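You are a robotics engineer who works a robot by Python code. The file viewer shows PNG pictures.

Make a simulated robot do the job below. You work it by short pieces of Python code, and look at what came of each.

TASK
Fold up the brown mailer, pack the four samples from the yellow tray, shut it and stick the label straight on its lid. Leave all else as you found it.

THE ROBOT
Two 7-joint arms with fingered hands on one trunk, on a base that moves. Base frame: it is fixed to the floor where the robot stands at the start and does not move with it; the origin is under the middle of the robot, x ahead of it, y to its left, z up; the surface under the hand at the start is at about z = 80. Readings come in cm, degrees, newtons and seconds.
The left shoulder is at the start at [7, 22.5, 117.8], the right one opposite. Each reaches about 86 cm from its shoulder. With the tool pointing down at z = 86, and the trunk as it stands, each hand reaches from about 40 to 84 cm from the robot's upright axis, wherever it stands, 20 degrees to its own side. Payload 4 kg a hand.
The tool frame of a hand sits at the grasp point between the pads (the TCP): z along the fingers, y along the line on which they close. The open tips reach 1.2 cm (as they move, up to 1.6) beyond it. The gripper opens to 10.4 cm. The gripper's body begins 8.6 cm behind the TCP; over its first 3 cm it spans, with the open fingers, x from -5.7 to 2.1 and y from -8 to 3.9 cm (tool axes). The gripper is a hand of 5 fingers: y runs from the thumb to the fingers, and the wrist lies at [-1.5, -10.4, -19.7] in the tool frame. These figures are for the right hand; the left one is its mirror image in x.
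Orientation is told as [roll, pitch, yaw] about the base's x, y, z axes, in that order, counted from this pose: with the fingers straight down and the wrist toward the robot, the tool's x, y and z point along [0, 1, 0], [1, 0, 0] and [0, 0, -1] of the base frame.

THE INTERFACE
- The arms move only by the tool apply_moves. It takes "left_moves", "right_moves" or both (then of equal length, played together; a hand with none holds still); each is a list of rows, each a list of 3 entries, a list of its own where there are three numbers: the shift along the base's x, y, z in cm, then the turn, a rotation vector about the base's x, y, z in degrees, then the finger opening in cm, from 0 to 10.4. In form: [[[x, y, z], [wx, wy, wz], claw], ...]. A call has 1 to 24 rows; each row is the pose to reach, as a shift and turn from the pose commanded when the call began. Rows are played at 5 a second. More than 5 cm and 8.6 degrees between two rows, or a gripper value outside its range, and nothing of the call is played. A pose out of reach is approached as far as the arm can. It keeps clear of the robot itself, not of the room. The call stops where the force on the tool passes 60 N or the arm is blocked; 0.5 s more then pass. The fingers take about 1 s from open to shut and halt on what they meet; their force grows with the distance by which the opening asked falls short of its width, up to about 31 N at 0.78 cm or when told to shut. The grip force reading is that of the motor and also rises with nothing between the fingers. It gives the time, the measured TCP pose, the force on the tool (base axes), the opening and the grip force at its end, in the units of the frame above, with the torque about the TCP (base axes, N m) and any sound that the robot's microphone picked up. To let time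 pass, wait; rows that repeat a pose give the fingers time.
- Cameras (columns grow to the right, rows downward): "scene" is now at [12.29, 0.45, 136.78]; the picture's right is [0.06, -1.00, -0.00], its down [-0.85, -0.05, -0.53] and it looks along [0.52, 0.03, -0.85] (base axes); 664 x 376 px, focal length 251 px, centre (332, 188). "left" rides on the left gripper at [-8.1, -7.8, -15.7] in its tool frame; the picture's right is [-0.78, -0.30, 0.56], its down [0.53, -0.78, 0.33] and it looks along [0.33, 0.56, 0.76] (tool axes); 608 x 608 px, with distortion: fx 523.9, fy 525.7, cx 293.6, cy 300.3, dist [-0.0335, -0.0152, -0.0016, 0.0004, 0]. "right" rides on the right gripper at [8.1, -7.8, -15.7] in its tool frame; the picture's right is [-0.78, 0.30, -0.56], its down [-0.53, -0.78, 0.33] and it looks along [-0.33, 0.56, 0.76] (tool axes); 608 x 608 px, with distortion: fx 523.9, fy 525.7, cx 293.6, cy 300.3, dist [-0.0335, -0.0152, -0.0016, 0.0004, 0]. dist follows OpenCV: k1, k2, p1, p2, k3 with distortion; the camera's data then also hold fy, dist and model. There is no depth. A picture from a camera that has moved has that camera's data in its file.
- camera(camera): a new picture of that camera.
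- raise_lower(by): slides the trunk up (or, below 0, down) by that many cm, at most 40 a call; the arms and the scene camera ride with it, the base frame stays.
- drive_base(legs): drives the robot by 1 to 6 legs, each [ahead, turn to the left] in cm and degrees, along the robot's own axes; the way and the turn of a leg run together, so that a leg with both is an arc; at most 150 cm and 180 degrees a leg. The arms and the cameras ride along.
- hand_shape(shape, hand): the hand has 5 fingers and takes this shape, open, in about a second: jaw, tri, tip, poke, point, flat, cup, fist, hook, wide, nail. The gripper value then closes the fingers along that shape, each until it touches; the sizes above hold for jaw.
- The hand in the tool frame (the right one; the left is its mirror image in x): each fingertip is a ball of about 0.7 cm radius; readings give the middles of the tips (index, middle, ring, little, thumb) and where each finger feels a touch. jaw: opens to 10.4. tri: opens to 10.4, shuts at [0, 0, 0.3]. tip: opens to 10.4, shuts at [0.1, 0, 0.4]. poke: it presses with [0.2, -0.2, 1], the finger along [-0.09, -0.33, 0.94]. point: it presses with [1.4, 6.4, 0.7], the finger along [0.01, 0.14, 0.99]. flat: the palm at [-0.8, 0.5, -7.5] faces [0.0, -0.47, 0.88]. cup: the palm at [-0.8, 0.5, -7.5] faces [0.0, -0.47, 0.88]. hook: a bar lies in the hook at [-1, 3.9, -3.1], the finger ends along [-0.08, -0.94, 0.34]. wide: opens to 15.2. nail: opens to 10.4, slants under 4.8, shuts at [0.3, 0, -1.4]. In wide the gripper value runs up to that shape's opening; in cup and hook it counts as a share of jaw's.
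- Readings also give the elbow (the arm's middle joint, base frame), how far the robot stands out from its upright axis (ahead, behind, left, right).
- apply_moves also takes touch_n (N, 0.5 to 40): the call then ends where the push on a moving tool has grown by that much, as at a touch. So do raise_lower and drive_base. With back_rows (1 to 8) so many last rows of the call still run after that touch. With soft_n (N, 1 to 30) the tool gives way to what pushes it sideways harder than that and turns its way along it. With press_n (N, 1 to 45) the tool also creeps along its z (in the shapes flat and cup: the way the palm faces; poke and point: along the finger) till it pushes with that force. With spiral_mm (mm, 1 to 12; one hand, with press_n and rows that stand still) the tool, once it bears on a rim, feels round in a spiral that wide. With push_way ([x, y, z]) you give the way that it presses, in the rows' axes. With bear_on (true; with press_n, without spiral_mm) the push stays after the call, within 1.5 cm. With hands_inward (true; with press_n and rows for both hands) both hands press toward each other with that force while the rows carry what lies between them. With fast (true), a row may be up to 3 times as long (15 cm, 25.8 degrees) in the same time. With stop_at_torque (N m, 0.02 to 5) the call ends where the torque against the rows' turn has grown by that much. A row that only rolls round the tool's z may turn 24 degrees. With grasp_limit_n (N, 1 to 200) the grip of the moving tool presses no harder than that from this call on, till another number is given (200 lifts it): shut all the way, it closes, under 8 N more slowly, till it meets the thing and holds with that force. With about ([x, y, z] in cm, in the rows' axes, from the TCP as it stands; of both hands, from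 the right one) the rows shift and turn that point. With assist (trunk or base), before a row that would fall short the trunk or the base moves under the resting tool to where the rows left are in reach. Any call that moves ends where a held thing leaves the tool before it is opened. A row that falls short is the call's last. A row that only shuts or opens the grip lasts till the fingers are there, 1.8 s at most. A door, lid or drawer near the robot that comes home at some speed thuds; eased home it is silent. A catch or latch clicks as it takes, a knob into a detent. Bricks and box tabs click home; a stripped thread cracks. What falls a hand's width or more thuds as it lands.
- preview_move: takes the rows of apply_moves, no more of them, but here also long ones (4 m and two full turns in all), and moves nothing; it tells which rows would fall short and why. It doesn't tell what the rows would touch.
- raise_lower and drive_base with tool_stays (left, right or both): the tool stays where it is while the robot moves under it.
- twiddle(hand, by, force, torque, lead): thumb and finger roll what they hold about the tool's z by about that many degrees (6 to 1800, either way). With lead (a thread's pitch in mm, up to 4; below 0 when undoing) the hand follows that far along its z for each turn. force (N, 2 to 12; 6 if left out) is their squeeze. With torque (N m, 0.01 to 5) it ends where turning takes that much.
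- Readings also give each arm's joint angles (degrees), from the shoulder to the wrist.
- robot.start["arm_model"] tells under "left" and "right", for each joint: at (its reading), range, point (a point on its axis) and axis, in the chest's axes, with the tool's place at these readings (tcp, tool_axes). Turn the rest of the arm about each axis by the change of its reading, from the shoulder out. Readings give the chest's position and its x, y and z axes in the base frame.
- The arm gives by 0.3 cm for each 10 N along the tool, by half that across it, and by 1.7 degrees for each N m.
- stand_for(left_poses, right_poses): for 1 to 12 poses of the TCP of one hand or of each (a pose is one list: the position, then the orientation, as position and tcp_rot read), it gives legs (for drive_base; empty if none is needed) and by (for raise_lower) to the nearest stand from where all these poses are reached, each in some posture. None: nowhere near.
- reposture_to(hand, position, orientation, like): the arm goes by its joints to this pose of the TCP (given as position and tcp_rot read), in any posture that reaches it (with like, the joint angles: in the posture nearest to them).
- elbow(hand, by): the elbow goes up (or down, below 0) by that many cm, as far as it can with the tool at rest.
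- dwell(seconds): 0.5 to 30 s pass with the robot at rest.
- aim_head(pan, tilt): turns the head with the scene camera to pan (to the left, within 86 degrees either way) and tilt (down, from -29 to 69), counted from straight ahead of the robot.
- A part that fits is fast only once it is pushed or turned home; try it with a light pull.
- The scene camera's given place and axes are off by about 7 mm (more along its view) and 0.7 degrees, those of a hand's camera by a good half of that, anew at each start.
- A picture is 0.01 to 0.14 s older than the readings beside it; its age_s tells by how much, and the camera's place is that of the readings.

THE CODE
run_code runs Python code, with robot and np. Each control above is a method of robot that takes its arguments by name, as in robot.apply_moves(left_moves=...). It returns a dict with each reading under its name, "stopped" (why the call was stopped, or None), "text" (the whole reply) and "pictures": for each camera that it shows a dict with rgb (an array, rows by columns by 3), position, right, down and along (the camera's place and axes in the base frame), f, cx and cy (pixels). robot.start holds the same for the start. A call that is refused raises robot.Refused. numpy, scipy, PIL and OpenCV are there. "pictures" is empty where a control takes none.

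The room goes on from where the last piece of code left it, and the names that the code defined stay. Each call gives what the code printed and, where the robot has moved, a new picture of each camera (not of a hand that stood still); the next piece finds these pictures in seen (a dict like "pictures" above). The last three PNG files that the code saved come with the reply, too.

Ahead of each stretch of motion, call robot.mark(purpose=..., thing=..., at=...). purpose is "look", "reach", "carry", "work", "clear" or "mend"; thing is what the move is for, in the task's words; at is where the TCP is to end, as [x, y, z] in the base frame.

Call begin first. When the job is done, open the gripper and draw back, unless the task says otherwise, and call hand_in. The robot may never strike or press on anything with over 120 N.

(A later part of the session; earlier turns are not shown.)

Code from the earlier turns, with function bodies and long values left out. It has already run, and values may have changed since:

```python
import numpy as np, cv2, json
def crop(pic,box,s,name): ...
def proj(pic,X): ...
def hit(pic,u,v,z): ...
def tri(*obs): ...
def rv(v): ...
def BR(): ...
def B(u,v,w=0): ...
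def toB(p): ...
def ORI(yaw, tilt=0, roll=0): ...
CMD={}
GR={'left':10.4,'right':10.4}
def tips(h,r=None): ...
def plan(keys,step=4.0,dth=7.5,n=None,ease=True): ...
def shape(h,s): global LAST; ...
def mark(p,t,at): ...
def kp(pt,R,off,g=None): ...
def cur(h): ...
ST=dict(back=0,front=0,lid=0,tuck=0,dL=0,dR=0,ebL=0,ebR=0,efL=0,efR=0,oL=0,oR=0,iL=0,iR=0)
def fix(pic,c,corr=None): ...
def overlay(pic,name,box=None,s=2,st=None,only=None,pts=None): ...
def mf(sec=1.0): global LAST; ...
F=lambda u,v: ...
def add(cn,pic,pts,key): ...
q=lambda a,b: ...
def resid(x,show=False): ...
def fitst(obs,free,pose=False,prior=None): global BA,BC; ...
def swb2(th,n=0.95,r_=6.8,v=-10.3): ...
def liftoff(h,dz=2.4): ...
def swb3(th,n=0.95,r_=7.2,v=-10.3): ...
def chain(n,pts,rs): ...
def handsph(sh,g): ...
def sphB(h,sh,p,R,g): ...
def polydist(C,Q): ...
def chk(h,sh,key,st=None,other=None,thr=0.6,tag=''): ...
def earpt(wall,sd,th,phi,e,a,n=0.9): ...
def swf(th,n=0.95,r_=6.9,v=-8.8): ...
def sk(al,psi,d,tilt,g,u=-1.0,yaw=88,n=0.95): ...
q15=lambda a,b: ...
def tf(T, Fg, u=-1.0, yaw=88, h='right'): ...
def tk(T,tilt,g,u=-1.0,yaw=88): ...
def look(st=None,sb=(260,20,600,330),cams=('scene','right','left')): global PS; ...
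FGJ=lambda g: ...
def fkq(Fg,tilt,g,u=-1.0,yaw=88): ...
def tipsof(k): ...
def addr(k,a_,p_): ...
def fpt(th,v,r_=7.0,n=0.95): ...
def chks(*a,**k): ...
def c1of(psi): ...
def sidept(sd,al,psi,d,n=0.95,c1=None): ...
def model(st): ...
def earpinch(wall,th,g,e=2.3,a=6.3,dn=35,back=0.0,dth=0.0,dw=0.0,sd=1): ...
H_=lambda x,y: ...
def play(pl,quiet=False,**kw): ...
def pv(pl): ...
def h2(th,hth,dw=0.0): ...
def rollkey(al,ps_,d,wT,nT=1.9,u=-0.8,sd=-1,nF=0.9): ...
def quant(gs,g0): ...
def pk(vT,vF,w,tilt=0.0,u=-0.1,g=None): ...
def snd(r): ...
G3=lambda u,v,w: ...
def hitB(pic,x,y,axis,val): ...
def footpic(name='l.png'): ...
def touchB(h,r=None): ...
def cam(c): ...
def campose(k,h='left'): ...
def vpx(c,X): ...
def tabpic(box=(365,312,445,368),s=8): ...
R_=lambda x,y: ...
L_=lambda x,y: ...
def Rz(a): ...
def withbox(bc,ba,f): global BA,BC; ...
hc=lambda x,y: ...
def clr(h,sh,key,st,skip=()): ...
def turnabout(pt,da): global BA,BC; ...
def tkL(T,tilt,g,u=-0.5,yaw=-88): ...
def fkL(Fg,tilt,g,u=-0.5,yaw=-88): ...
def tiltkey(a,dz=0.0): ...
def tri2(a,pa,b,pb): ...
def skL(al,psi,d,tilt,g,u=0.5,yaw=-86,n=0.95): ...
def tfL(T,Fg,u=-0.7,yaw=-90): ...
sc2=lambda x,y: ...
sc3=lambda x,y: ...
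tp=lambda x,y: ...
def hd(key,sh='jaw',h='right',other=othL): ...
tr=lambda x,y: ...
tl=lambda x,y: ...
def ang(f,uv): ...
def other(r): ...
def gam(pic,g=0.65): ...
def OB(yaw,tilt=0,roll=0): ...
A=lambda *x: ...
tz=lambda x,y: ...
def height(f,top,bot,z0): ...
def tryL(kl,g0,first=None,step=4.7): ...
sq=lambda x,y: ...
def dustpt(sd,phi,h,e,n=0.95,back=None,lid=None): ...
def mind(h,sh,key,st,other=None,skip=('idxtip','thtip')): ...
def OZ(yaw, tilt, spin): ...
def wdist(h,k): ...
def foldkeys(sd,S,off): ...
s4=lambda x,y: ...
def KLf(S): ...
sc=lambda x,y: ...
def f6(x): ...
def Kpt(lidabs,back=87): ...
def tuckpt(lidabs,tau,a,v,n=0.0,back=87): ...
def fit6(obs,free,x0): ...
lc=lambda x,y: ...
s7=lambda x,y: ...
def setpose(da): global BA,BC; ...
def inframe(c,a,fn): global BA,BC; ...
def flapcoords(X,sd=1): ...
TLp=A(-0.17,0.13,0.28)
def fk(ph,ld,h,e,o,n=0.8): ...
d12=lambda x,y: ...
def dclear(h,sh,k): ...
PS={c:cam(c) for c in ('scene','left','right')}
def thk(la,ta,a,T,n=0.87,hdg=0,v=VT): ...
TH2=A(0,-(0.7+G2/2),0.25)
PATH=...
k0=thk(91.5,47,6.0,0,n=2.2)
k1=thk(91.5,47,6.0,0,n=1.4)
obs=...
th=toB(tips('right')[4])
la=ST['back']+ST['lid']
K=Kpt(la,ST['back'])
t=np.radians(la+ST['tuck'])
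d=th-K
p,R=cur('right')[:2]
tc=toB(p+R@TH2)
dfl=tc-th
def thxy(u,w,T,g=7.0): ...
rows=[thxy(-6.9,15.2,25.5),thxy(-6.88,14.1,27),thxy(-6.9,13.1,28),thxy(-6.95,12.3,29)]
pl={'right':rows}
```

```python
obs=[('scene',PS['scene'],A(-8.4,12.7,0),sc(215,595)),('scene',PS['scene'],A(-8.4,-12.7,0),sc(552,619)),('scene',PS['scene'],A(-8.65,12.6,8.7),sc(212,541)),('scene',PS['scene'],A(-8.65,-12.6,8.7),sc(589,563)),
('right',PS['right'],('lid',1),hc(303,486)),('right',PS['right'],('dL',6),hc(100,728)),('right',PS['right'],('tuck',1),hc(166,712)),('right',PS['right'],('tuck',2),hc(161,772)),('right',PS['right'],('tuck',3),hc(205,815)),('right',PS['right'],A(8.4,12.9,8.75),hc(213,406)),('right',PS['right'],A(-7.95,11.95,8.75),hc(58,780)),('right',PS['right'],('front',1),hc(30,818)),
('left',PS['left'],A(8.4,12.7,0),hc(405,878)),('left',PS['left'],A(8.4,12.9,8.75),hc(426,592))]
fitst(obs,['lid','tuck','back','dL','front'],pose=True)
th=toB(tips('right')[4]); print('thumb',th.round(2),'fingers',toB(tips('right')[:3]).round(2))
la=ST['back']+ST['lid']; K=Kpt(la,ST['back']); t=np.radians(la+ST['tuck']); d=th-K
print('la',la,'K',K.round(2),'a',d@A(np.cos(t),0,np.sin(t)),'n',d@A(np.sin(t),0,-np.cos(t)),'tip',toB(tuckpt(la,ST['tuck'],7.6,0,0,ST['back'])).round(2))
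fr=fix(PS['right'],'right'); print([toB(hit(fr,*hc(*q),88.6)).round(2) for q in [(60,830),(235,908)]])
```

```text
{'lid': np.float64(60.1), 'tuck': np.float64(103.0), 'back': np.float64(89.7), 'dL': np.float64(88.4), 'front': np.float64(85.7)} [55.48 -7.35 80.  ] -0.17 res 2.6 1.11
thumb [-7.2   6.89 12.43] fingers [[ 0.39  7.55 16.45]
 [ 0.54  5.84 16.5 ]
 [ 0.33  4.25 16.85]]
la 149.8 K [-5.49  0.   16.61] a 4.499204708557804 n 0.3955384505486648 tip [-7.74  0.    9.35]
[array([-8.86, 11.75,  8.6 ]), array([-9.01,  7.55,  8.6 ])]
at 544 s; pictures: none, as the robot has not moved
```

```python
p,R=cur('right')[:2]; tc=toB(p+R@TH2); dfl=tc-th; print(tc.round(2),dfl.round(2))
rows=[thxy(-7.28,11.5,27),thxy(-7.45,10.5,24),thxy(-7.62,9.7,21.5),kp(B(-8.55,tc[1],9.8),ORI(0.6,20.5),TH2,7.0)]
FG2=A(-1.1,4.3,0.43)
def lidpt(la,rho,v,n,back=90):
    b=np.radians(back); t=np.radians(la)
    return B(*(A(8.25+8.35*np.cos(b),v,0.24+8.35*np.sin(b))+rho*A(np.cos(t),0,np.sin(t))+n*A(np.sin(t),0,-np.cos(t))))
f=toB(rows[-1][0]+rows[-1][1]@FG2); d=f-A(8.25,f[1],8.59); print(f.round(2),np.linalg.norm(d).round(2),np.degrees(np.arctan2(d[2],d[0])).round(1))
rho=np.sqrt(d@d-0.8**2); vf=f[1]
for la,T in [(163,16.5),(167,11),(171,6)]:
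    rows.append(kp(lidpt(la,rho,vf,0.8),ORI(0.6,T),FG2,7.0))
for k in rows: print('thumb',toB(k[0]+k[1]@TH2).round(2),'finger',toB(k[0]+k[1]@FG2).round(2))
pl={'right':rows}
if pv(pl):
    r=play(pl,quiet=True,touch_n=14); other(r)
    print(r['stopped'],[l for l in r['text'].split('\n') if '_ft_' in l or 'touch' in l or 'fingert' in l or 'width' in l])
    ST.update(lid=81,tuck=95,back=90); print(touchB('right')); look()
```

```text
[-6.72  6.77 12.28] [ 0.48 -0.12 -0.15]
[-0.51  5.75 12.61] 9.64 155.4
thumb [-6.8   6.77 11.35] finger [ 0.87  5.75 15.05]
thumb [-6.97  6.77 10.35] finger [ 0.88  5.75 13.65]
thumb [-7.14  6.77  9.55] finger [ 0.85  5.75 12.5 ]
thumb [-8.55  6.77  9.8 ] finger [-0.51  5.75 12.61]
thumb [-8.92  6.77  9.92] finger [-0.7   5.75 12.16]
thumb [-9.32  6.76 10.09] finger [-0.93  5.75 11.53]
thumb [-9.6   6.76 10.17] finger [-1.11  5.75 10.88]
7 rows; every row is in reach
OTHER: []
None ['left_ft_force: [-1.6, -0.5, 0.3]', 'left_ft_torque: [-0.01, -0.04, 0.0]', 'left_gripper_width: 0.01', 'left_fingertips: [[-0.26, -0.3, 0.2], [0.82, -0.36, -4.74], [2.51, -0.73, -5.5], [3.68, -0.96, -6.18], [-0.66, -0.4, -4.04]]', 'left_touch: [[-0.72, -0.78, 0.18], -, -, -, -]', 'right_ft_force: [1.4, 0.0, 2.9]', 'right_ft_torque: [-0.02, -0.15, 0.01]', 'right_gripper_width: 7.27', 'right_fingertips: [[0.62, 4.13, 0.45], [-1.11, 4.3, 0.43], [-2.7, 4.28, 0.0], [-4.28, 4.44, -1.32], [-0.04, -4.26, 0.3]]', 'right_touch: [-, [-1.16, 4.42, 1.22], -, -, -]']
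[None, [-0.91, 5.76, 10.43], None, None, None]
at 547 s; pictures: scene, right, s.png, r.png, l.png
```

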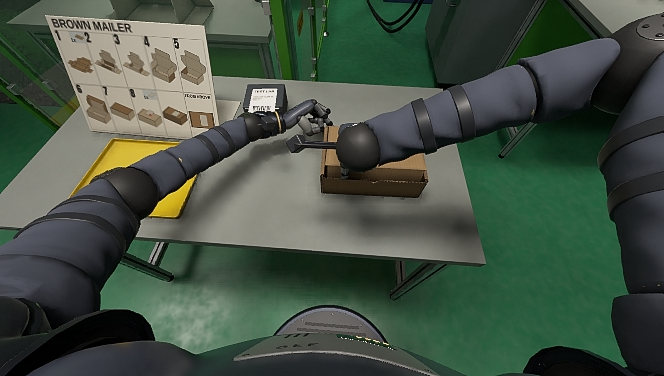

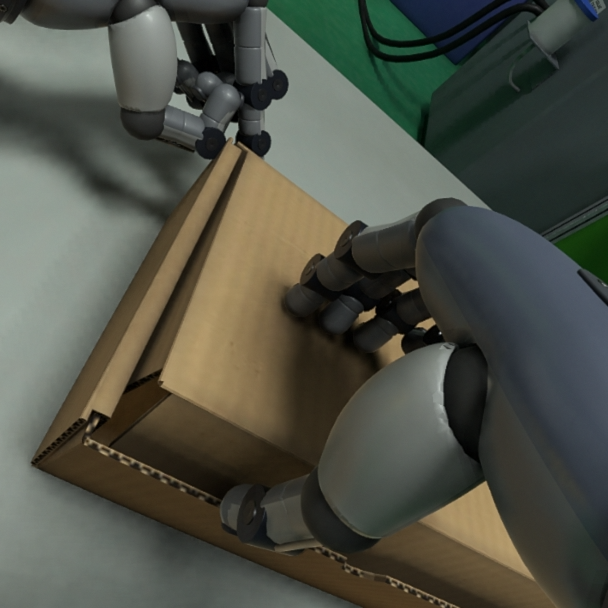

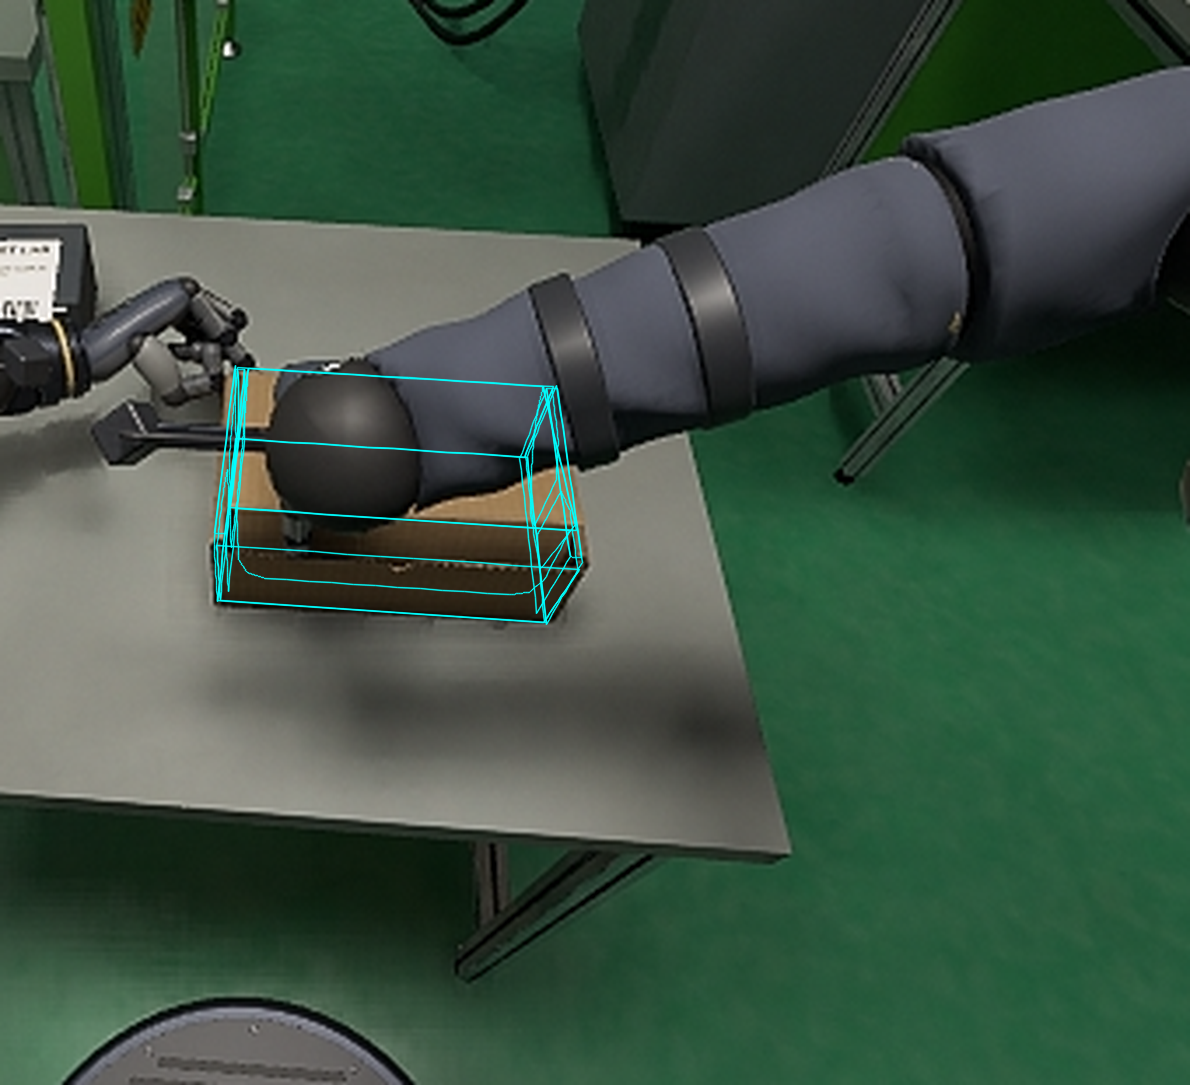

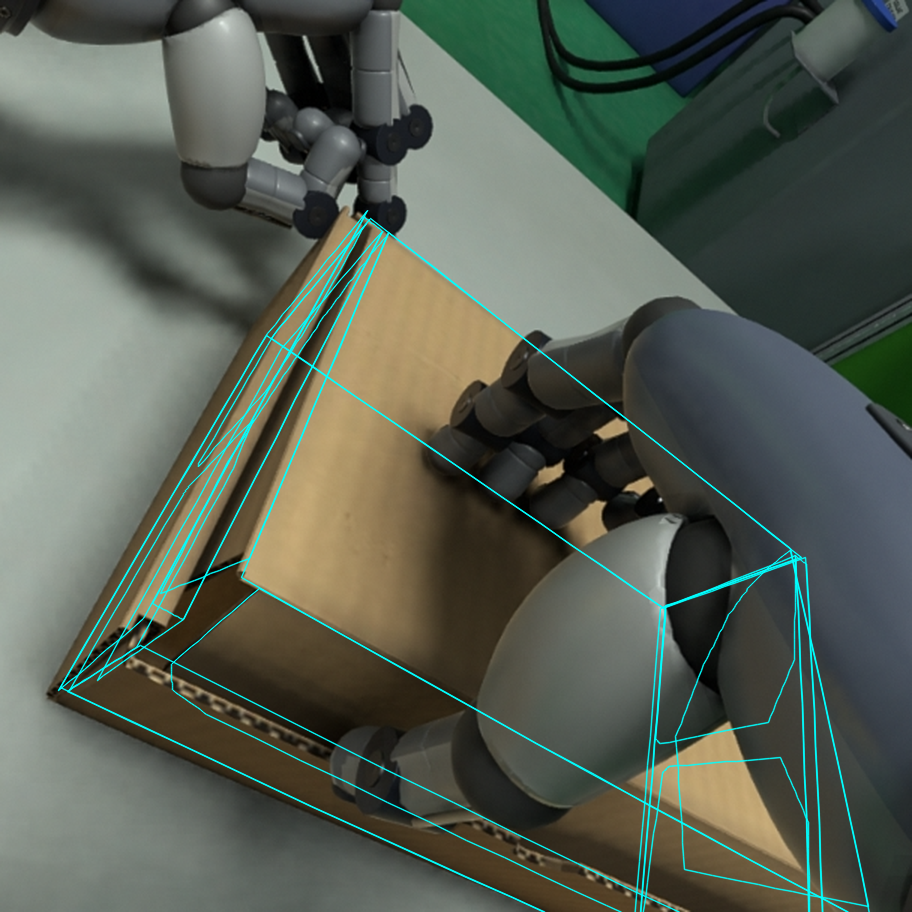

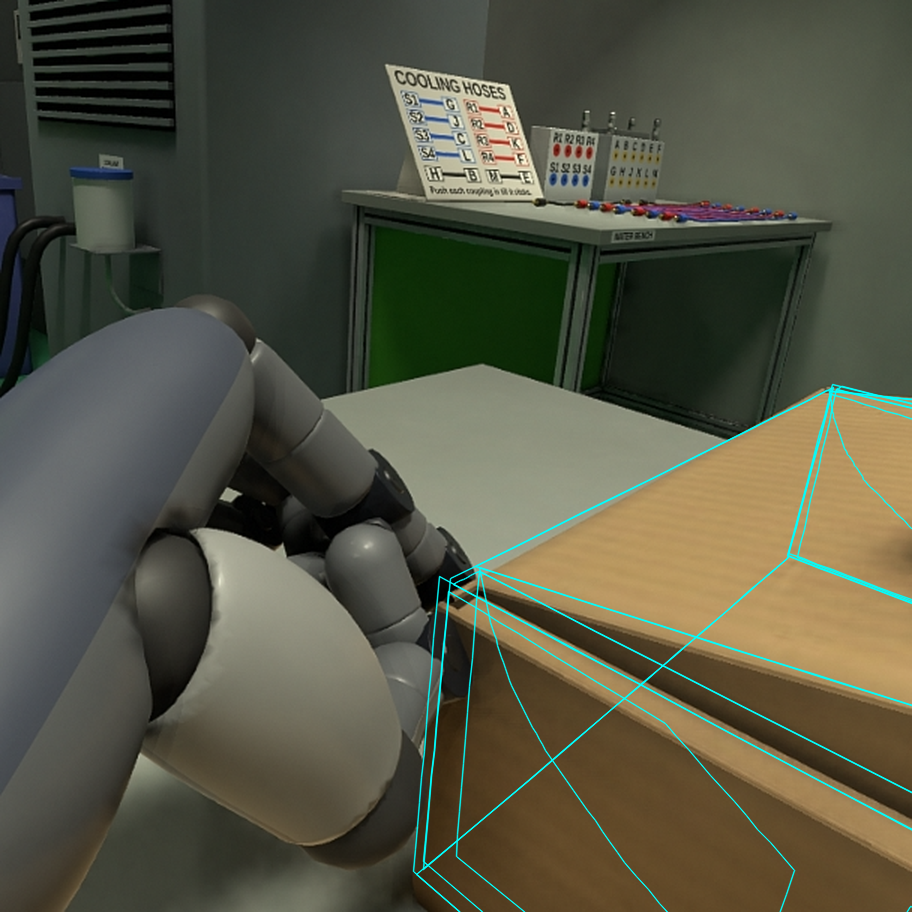

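```python
rows=[kp(B(-1.15-0.03*i,vf,w),ORI(0.6,T),FG2,7.0) for i,(w,T) in enumerate([(10.4,3),(9.95,0),(9.6,-2),(9.3,-3.5),(9.05,-4.5),(8.85,-5),(8.65,-5),(8.45,-5)])]
pl={'right':rows}
if pv(pl):
    r=play(pl,quiet=True,touch_n=11); other(r)
    print(r['stopped'],[l for l in r['text'].split('\n') if '_ft_' in l or 'touch' in l or 'fingert' in l or 'width' in l or 'heard' in l])
    ST.update(lid=90,tuck=88,back=90); print(touchB('right'),toB(tips('right')).round(2)); look()
```

```text
8 rows; every row is in reach
OTHER: []
None ['left_ft_force: [0.5, 0.7, -0.2]', 'left_ft_torque: [0.02, -0.04, 0.01]', 'left_gripper_width: 0.01', 'left_fingertips: [[-0.24, -0.14, 0.19], [0.82, -0.36, -4.74], [2.51, -0.73, -5.5], [3.68, -0.96, -6.18], [-0.66, -0.4, -4.04]]', 'right_ft_force: [-1.5, -0.5, 11.2]', 'right_ft_torque: [0.0, -0.47, -0.01]', 'right_gripper_width: 7.07', 'right_fingertips: [[0.66, 4.28, 0.47], [-1.11, 4.12, 0.34], [-2.7, 4.28, 0.0], [-4.28, 4.44, -1.32], [-0.04, -4.26, 0.3]]', 'right_touch: [[1.05, 4.53, 1.06], [-0.94, 4.0, 1.18], -, -, -]']
[[-1.14, 8.04, 8.4], [-1.67, 6.04, 8.3], None, None, None] [[-1.35  7.64  9.  ]
 [-1.49  5.87  9.13]
 [-1.3   4.28  9.45]
 [-1.03  2.69 10.74]
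 [-9.85  6.89  9.78]]
at 549 s; pictures: scene, right, s.png, r.png, l.png
```

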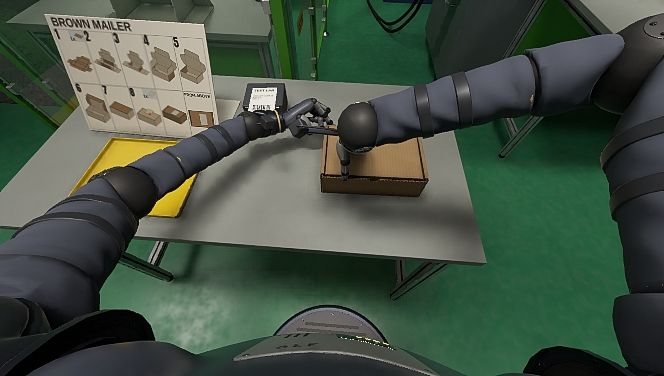

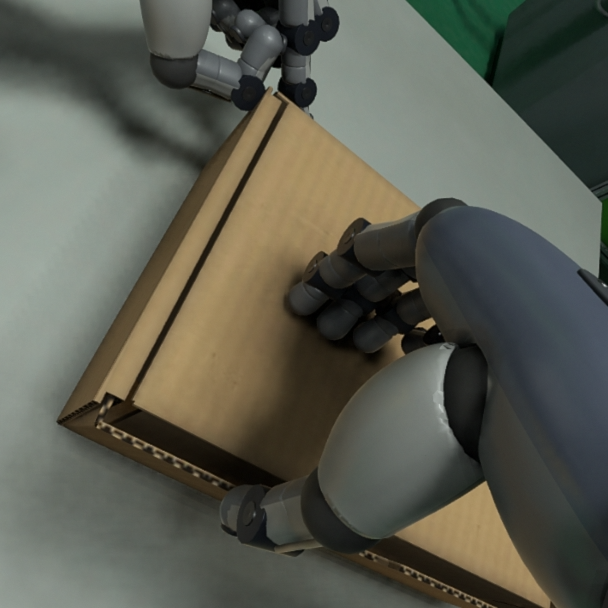

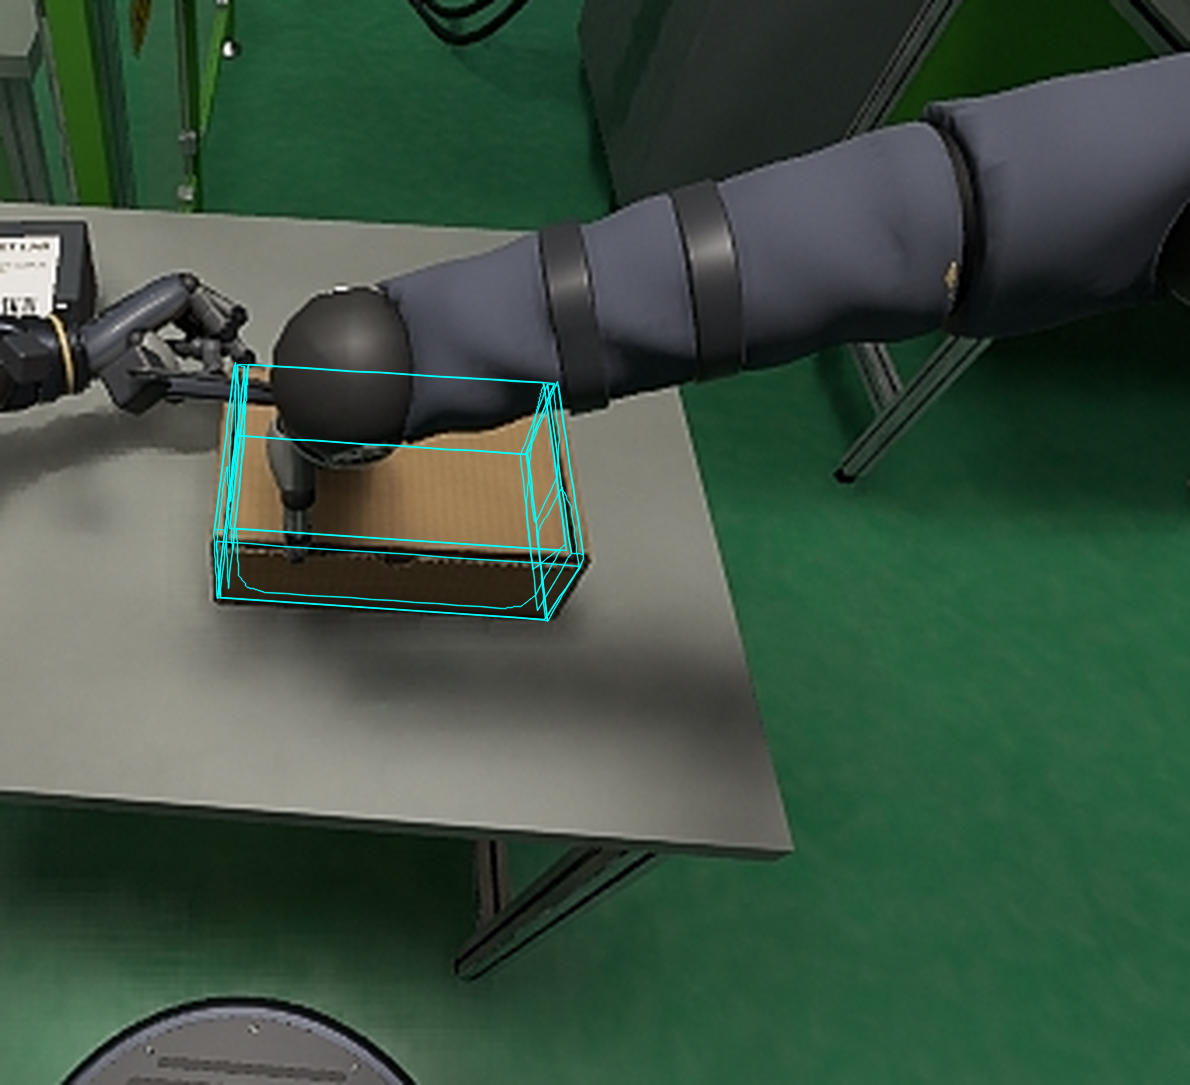

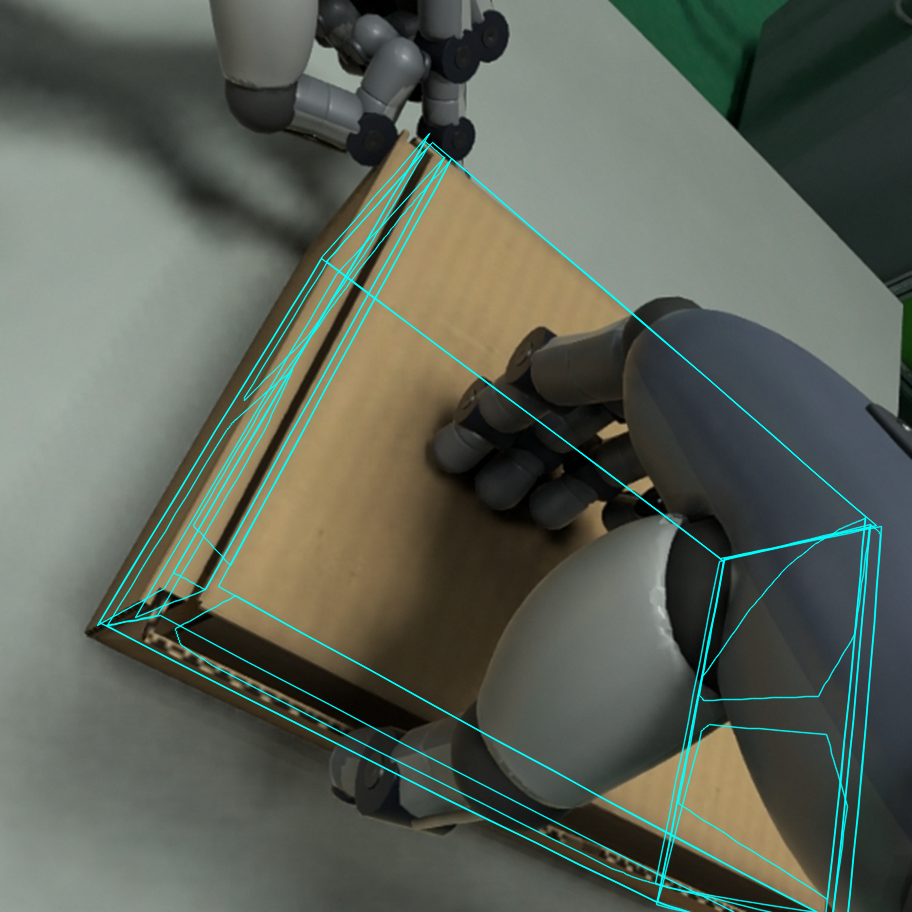

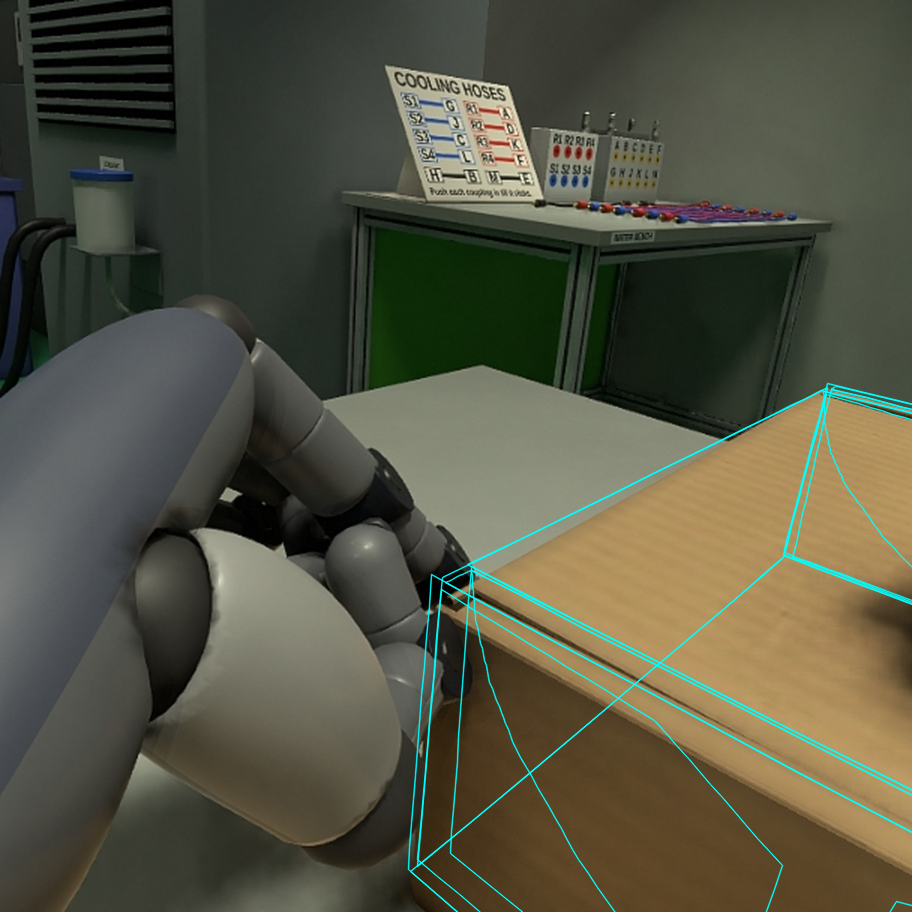

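```python
p,R=cur('right')[:2]
rows=[(p+A(0,0,d),R,7.0) for d in (0.4,0.9,1.6,2.6,3.6)]
mark('clear','mailer lid',rows[-1][0])
r=play({'right':rows},quiet=True); other(r)
print(r['stopped'],[l for l in r['text'].split('\n') if '_ft_' in l or 'touch' in l or 'heard' in l])
look()
```

```text
OTHER: []
None ['left_ft_force: [0.0, -0.1, 0.8]', 'left_ft_torque: [0.01, 0.01, 0.03]', 'right_ft_force: [0.4, -0.5, 0.2]', 'right_ft_torque: [0.02, -0.01, 0.03]']
at 550 s; pictures: scene, right, s.png, r.png, l.png
```

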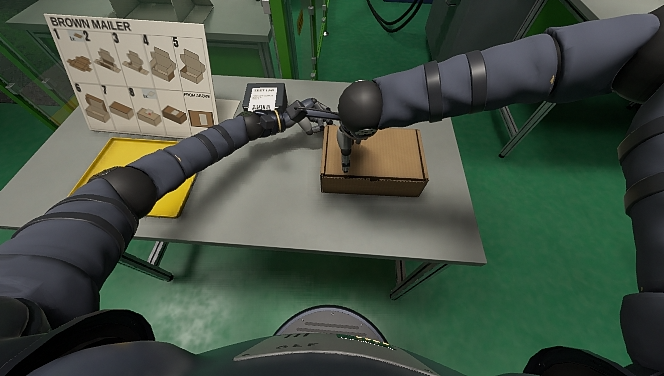

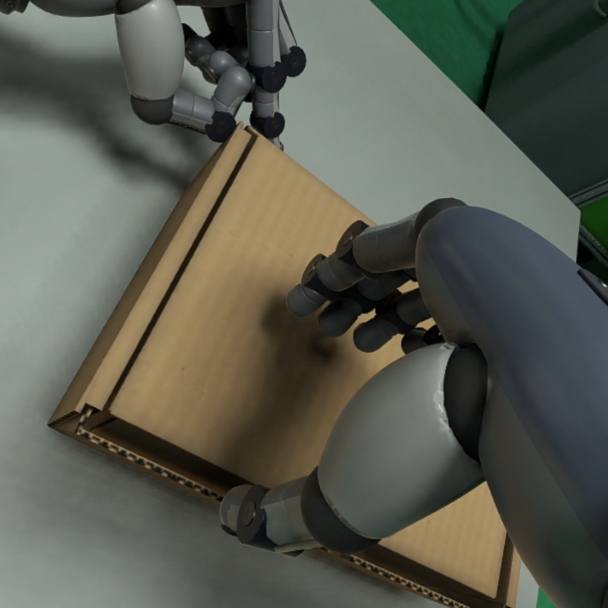

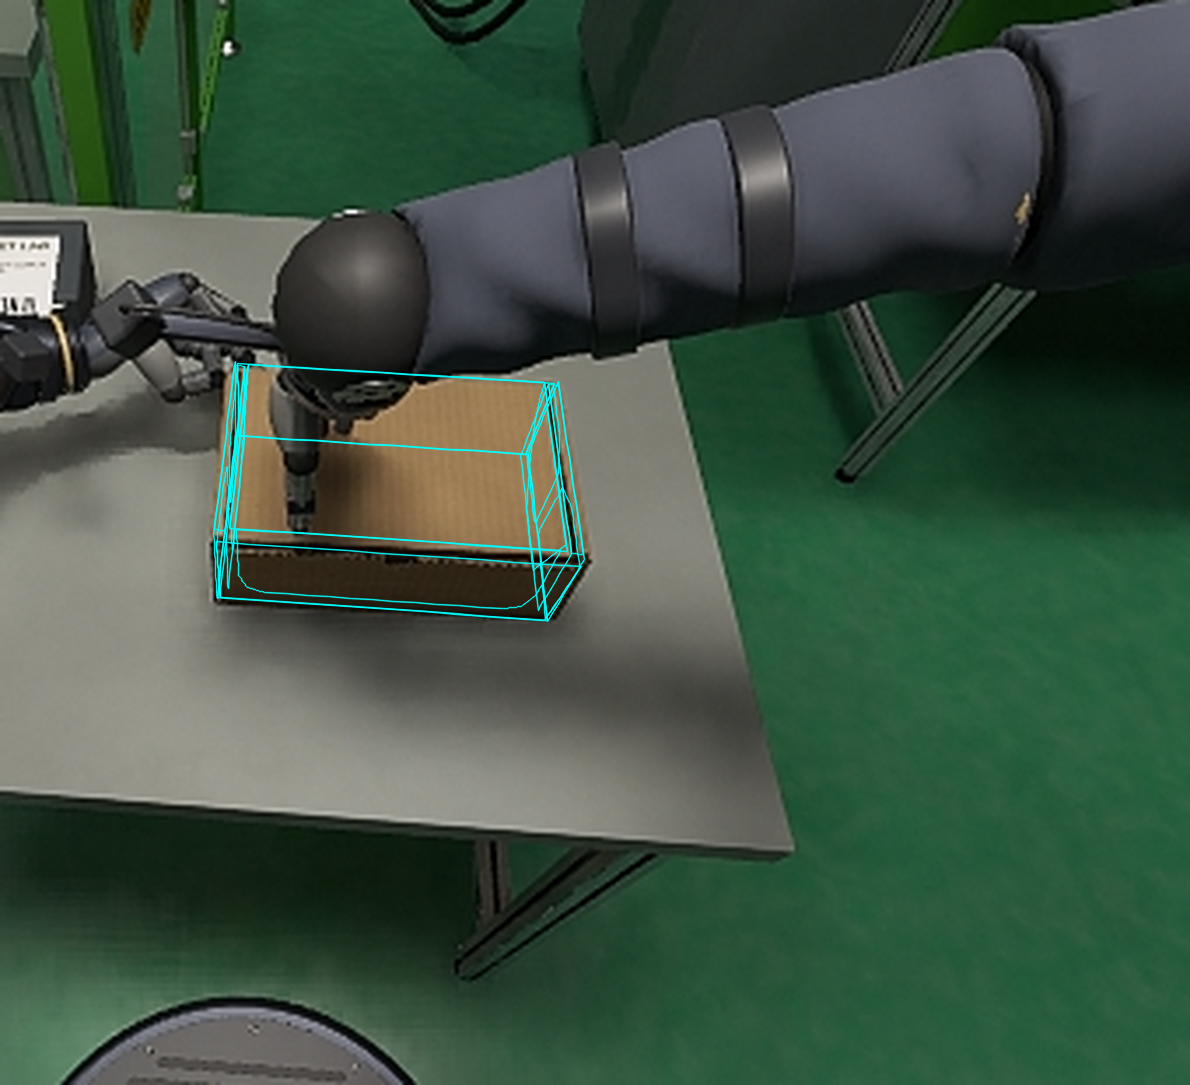

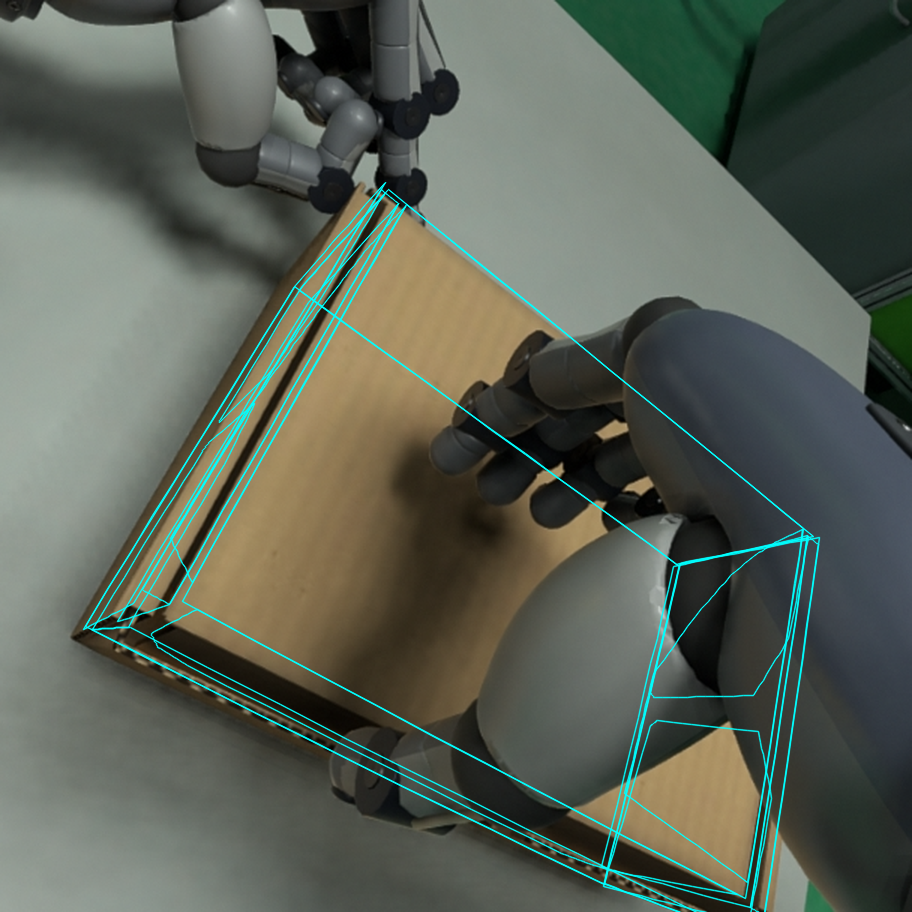

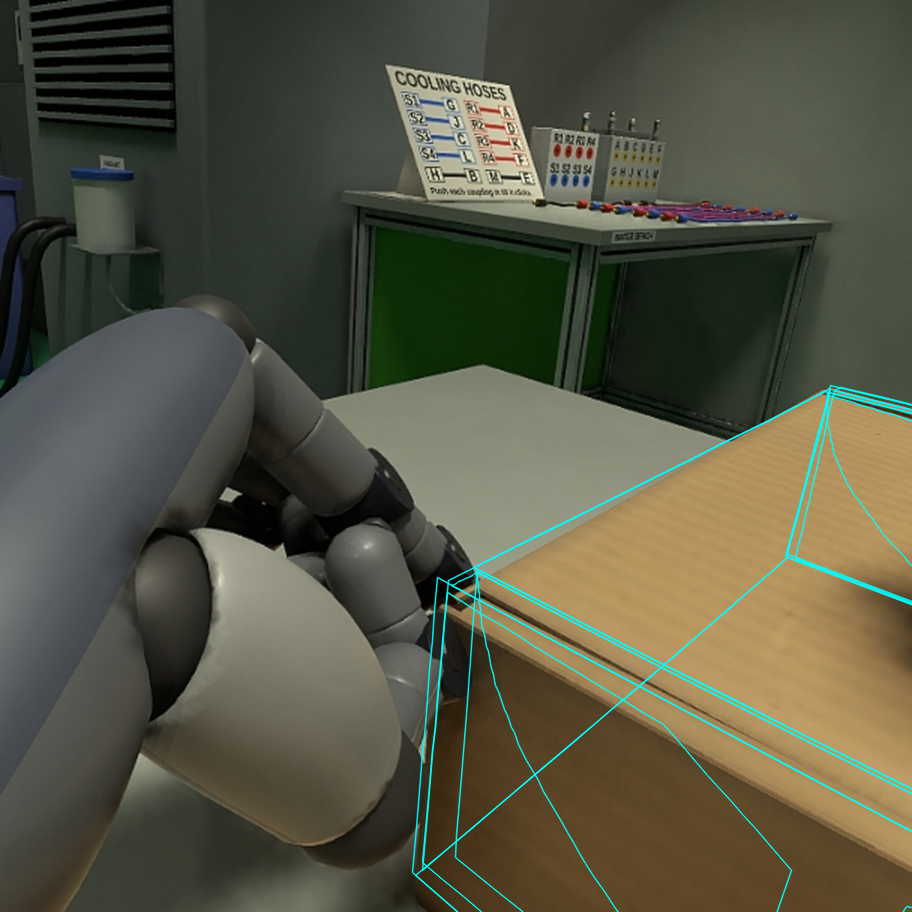

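```python
obs=[('scene',PS['scene'],A(-8.4,12.7,0),sc(215,602)),('scene',PS['scene'],A(-8.4,-12.7,0),sc(551,620)),('scene',PS['scene'],A(-8.65,12.6,8.7),sc(212,547)),('scene',PS['scene'],A(-8.65,-12.6,8.7),sc(589,564)),
('right',PS['right'],('lid',1),hc(166,617)),('right',PS['right'],A(8.4,12.9,8.75),hc(360,183)),('right',PS['right'],A(-7.95,11.95,8.75),hc(150,616)),('right',PS['right'],A(-8.4,12.9,0),hc(73,636)),('right',PS['right'],('lid',2),hc(742,897)),
('left',PS['left'],A(8.4,12.7,0),hc(412,880)),('left',PS['left'],A(8.4,12.9,8.75),hc(440,603))]
fitst(obs,['lid','back'],pose=True)
for n_,c,rr in handsph('tri',0.2):
    if n_.startswith('th') or n_.startswith('idx'): print(n_,np.round(c,1),round(rr,2),end='; ')
print()
LY=5.7; LN=A(66.75,24.4,88.0); ld=A(np.cos(np.radians(LY)),np.sin(np.radians(LY)),0)
kpre=(LN-ld*7.0+A(0,0,2.5),OB(LY,60),0.0)
kl=[kp(B(9.9,13.0,8.2),OZ(-90,56,-52),TLp,0.0),kp(B(8.0,16.0,10.5),OZ(-78,56,-46),TLp,0.0),(A(60.5,15.5,91.5),OB(-42,58)@rv([0,0,-24]),0.0),kpre]
kwait=(B(3.5,-7,16.5),ORI(68,10),0.0)
pl=plan({'left':kl,'right':[kwait]},step=4)
gs=quant([k[2] for k in pl['right']],GR['right']); pl['right']=[(k[0],k[1],g) for k,g in zip(pl['right'],gs)]
for a,b in zip(pl['left'],pl['right']): print(a[0].round(1),mind('left','poke',a,{},skip=()),dclear('left','poke',a),mind('right','jaw',b,{},skip=()),round(b[2],1))
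print(dclear('left','tri',(kpre[0],kpre[1],10.4)),mind('left','tri',(kpre[0],kpre[1],10.4),{},skip=()))
pv(pl)
kg=(LN+ld*1.5,OB(LY,62),0.0); kput=(B(-4.3,0,10.3),ORI(0,56),0.0)
pv({'left':pl['left']+[kg,(kg[0]+A(-3,0,7),kg[1],0),(A(56,8,97),OB(3,60),0),(kput[0]+A(0,0,6),kput[1],0),kput]})
```

```text
{'lid': np.float64(91.3), 'back': np.float64(89.9)} [55.23 -7.34 80.  ] 0.93 res 4.9 1.53
th [ 0.5 -2.  -8.8] 1.9; th [ 0.3 -2.1 -7.4] 1.66; th [ 0.2 -2.2 -6.1] 1.43; th [ 0.  -2.3 -4.7] 1.2; th [ 0.  -2.  -3.7] 1.1; th [ 0.  -1.6 -2.8] 1.0; th [ 0.  -1.3 -1.8] 0.9; th [ 0.  -1.1 -1.1] 0.83; th [ 0.  -0.9 -0.4] 0.77; thtip [ 0.  -0.8  0.2] 0.7; idx [ 1.   3.  -7.9] 1.1; idx [ 0.9  2.7 -6.6] 1.05; idx [ 0.9  2.5 -5.3] 1.0; idx [ 0.8  2.2 -4. ] 0.95; idx [ 0.7  1.9 -3.1] 0.9; idx [ 0.7  1.6 -2.3] 0.85; idx [ 0.6  1.2 -1.5] 0.8; idx [ 0.6  1.1 -0.8] 0.74; idx [ 0.6  0.9 -0.2] 0.68; idxtip [0.6 0.8 0.4] 0.62; 
[64.9  5.5 87.9] (0.95, 'oL/idxtip') (1.8, 'palm') (3.53, 'lid/midtip') 7.0
[63.9  8.  89.7] (1.86, 'oL/idxtip') (3.5, 'palm') (3.9, 'lid/midtip') 6.1
[62.6  9.8 90.7] (3.86, 'oL/idxtip') (4.5, 'lit') (4.25, 'lid/midtip') 5.5
[61.8 11.5 91. ] (5.53, 'oL/idxtip') (4.6, 'lit') (4.59, 'lid/midtip') 5.0
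[61.2 13.  91.3] (7.05, 'sL/idxtip') (5.4, 'lit') (4.92, 'lid/midtip') 4.4
[60.7 14.4 91.5] (8.49, 'sL/idxtip') (6.4, 'lit') (5.25, 'lid/midtip') 3.8
[60.4 15.9 91.5] (8.62, 'table') (7.3, 'ring') (5.5, 'lid/thtip') 3.2
[60.3 17.3 91.5] (8.75, 'table') (6.6, 'idxtip') (5.73, 'lid/thtip') 2.6
[60.1 18.8 91.4] (8.66, 'table') (6.2, 'idxtip') (5.98, 'lid/thtip') 2.0
[59.9 20.2 91.2] (8.35, 'table') (6.0, 'idxtip') (6.24, 'lid/thtip') 1.5
[59.8 21.6 91. ] (7.81, 'table') (6.0, 'idxtip') (6.51, 'lid/thtip') 0.9
[59.8 23.  90.7] (7.03, 'table') (5.9, 'idxtip') (6.8, 'lid/thtip') 0.3
[59.8 23.7 90.5] (6.54, 'table') (5.8, 'idxtip') (6.92, 'lid/thtip') 0.3
(7.1, 'idxtip') (4.58, 'table')
13 rows; every row is in reach
18 rows; every row is in reach
at 550 s; pictures: scene
```

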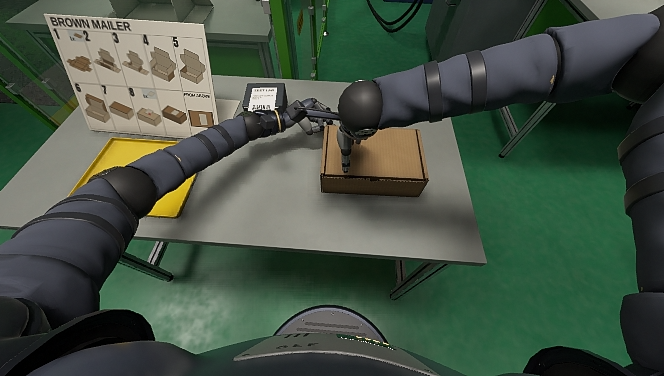

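```python
pl['right']=[(k[0],k[1],0.0 if k[2]<0.5 else k[2]) for k in pl['right']]
mark('reach','label',kpre[0])
r=play(pl,quiet=True); other(r)
print(r['stopped'],[l for l in r['text'].split('\n') if '_ft_f' in l or 'touch' in l or 'heard' in l or 'joint an' in l])
shape('left','tri'); CMD.pop('left',None)
PS={c:cam(c) for c in ('scene','left','right')}
crop(PS['left'],(0,0,608,608),1.5,'l.png'); crop(PS['right'],(0,0,608,608),1.5,'r.png')
```

```text
OTHER: []
None ['left_ft_force: [0.6, 0.4, 1.2]', 'left_joint angles: [-2.2, 16.8, -13.0, 107.5, -65.5, -23.4, 78.2]', 'right_ft_force: [-0.3, -0.7, -0.5]', 'right_joint angles: [91.5, 48.4, -101.3, 88.5, 123.5, -41.5, -45.9]']
left tri [[-0.63, 5.29, 0.48], [0.91, 5.56, 0.44], [2.51, -0.73, -5.5], [3.65, -0.9, -6.14], [0.05, -5.46, 0.39]] 9.75
at 554 s; pictures: scene, right, left, l.png, r.png
```

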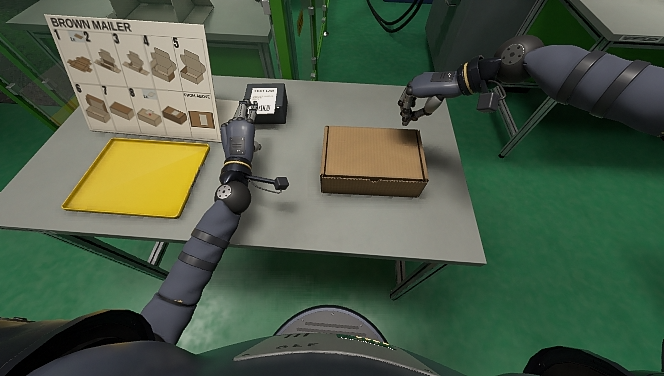

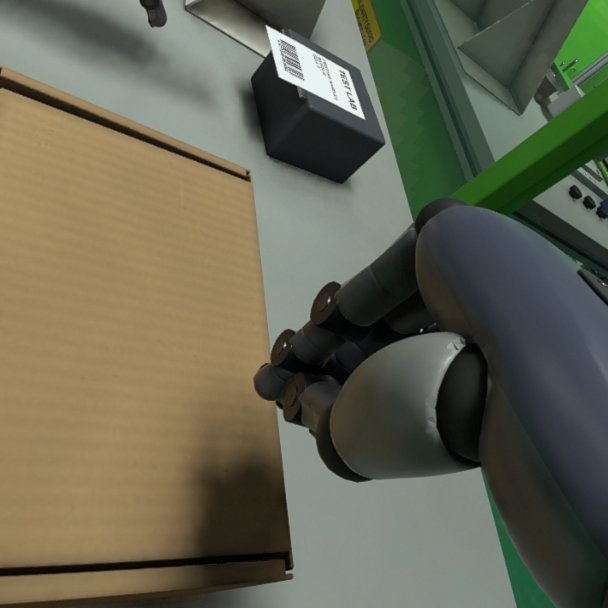

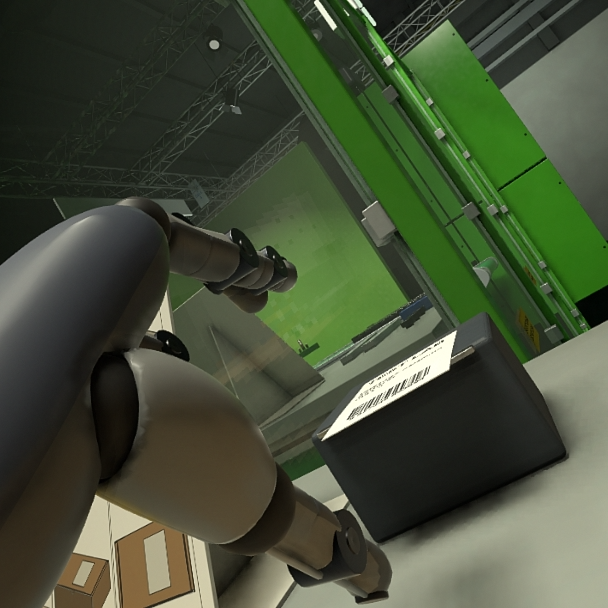

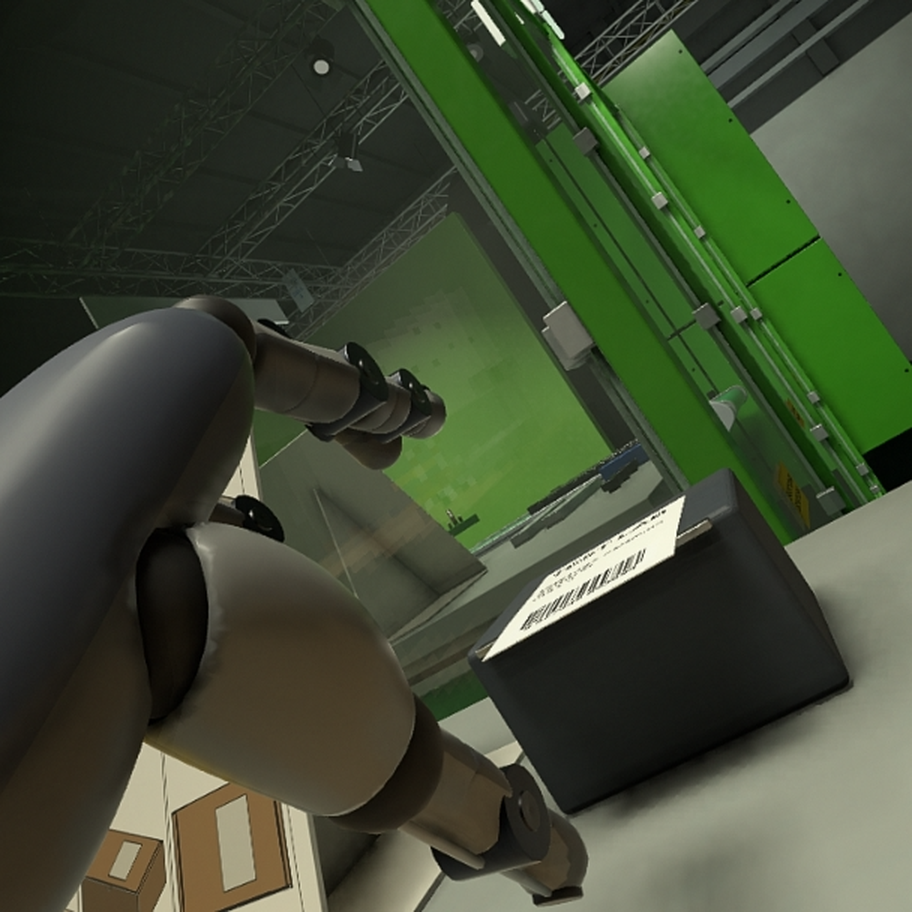

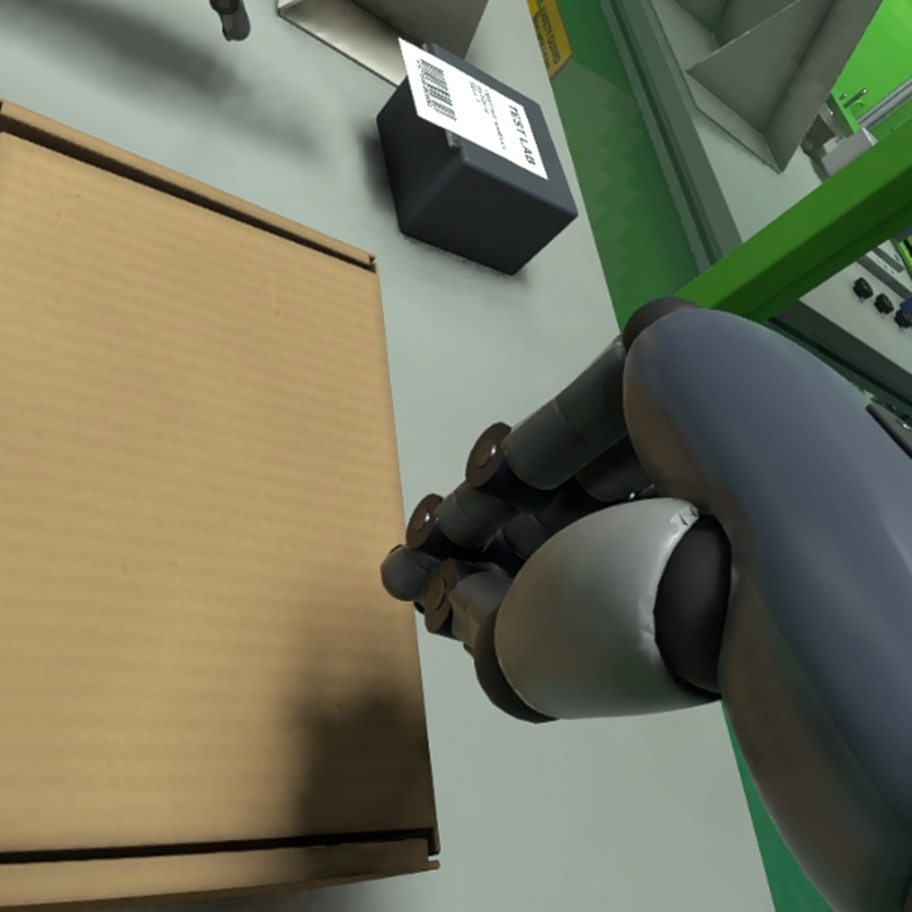

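```python
fl=fix(PS['left'],'left'); fr=fix(PS['right'],'right'); fs=fix(PS['scene'],'scene')
crop(PS['left'],(300,300,500,460),5,'a.png'); crop(PS['right'],(250,15,390,135),7,'b.png')
NL=tri((fl,*hc(482,661)),(fr,*hc(399,38))); NR=tri((fl,*hc(675,555)),(fr,*hc(417,114))); FR=tri((fl,*hc(685,494)),(fr,*hc(549,180)))
print(NL,NR,FR)
print(hit(fr,*hc(522,106),FR[0][2]))
print(tri((fl,*hc(675,555)),(fs,*d12(596,526))),tri((fl,*hc(685,494)),(fs,*d12(634,211))))
print('thumb seen by right cam',proj(fr,tips('left')[4])*1.5)
```

```text
(array([67.38980316, 28.63825802, 87.45250575]), [np.float64(0.02972073760994994), np.float64(0.0297207376099502)]) (array([68.07416474, 21.06664785, 87.44618555]), [np.float64(0.09051130367062683), np.float64(0.09051130367061777)]) (array([79.64848682, 22.26443385, 87.59309981]), [np.float64(0.03919777188911346), np.float64(0.03919777188911887)])
[78.64389267 29.86446454 87.59309981]
(array([67.7689708 , 20.80215799, 87.407966  ]), [np.float64(0.13501673346782345), np.float64(0.1350167334678312)]) (array([79.46869085, 22.06074307, 87.55977434]), [np.float64(0.14396994117033002), np.float64(0.14396994117032968)])
thumb seen by right cam [[241.5526598   26.80495971]]
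at 554 s; pictures: a.png, b.png
```

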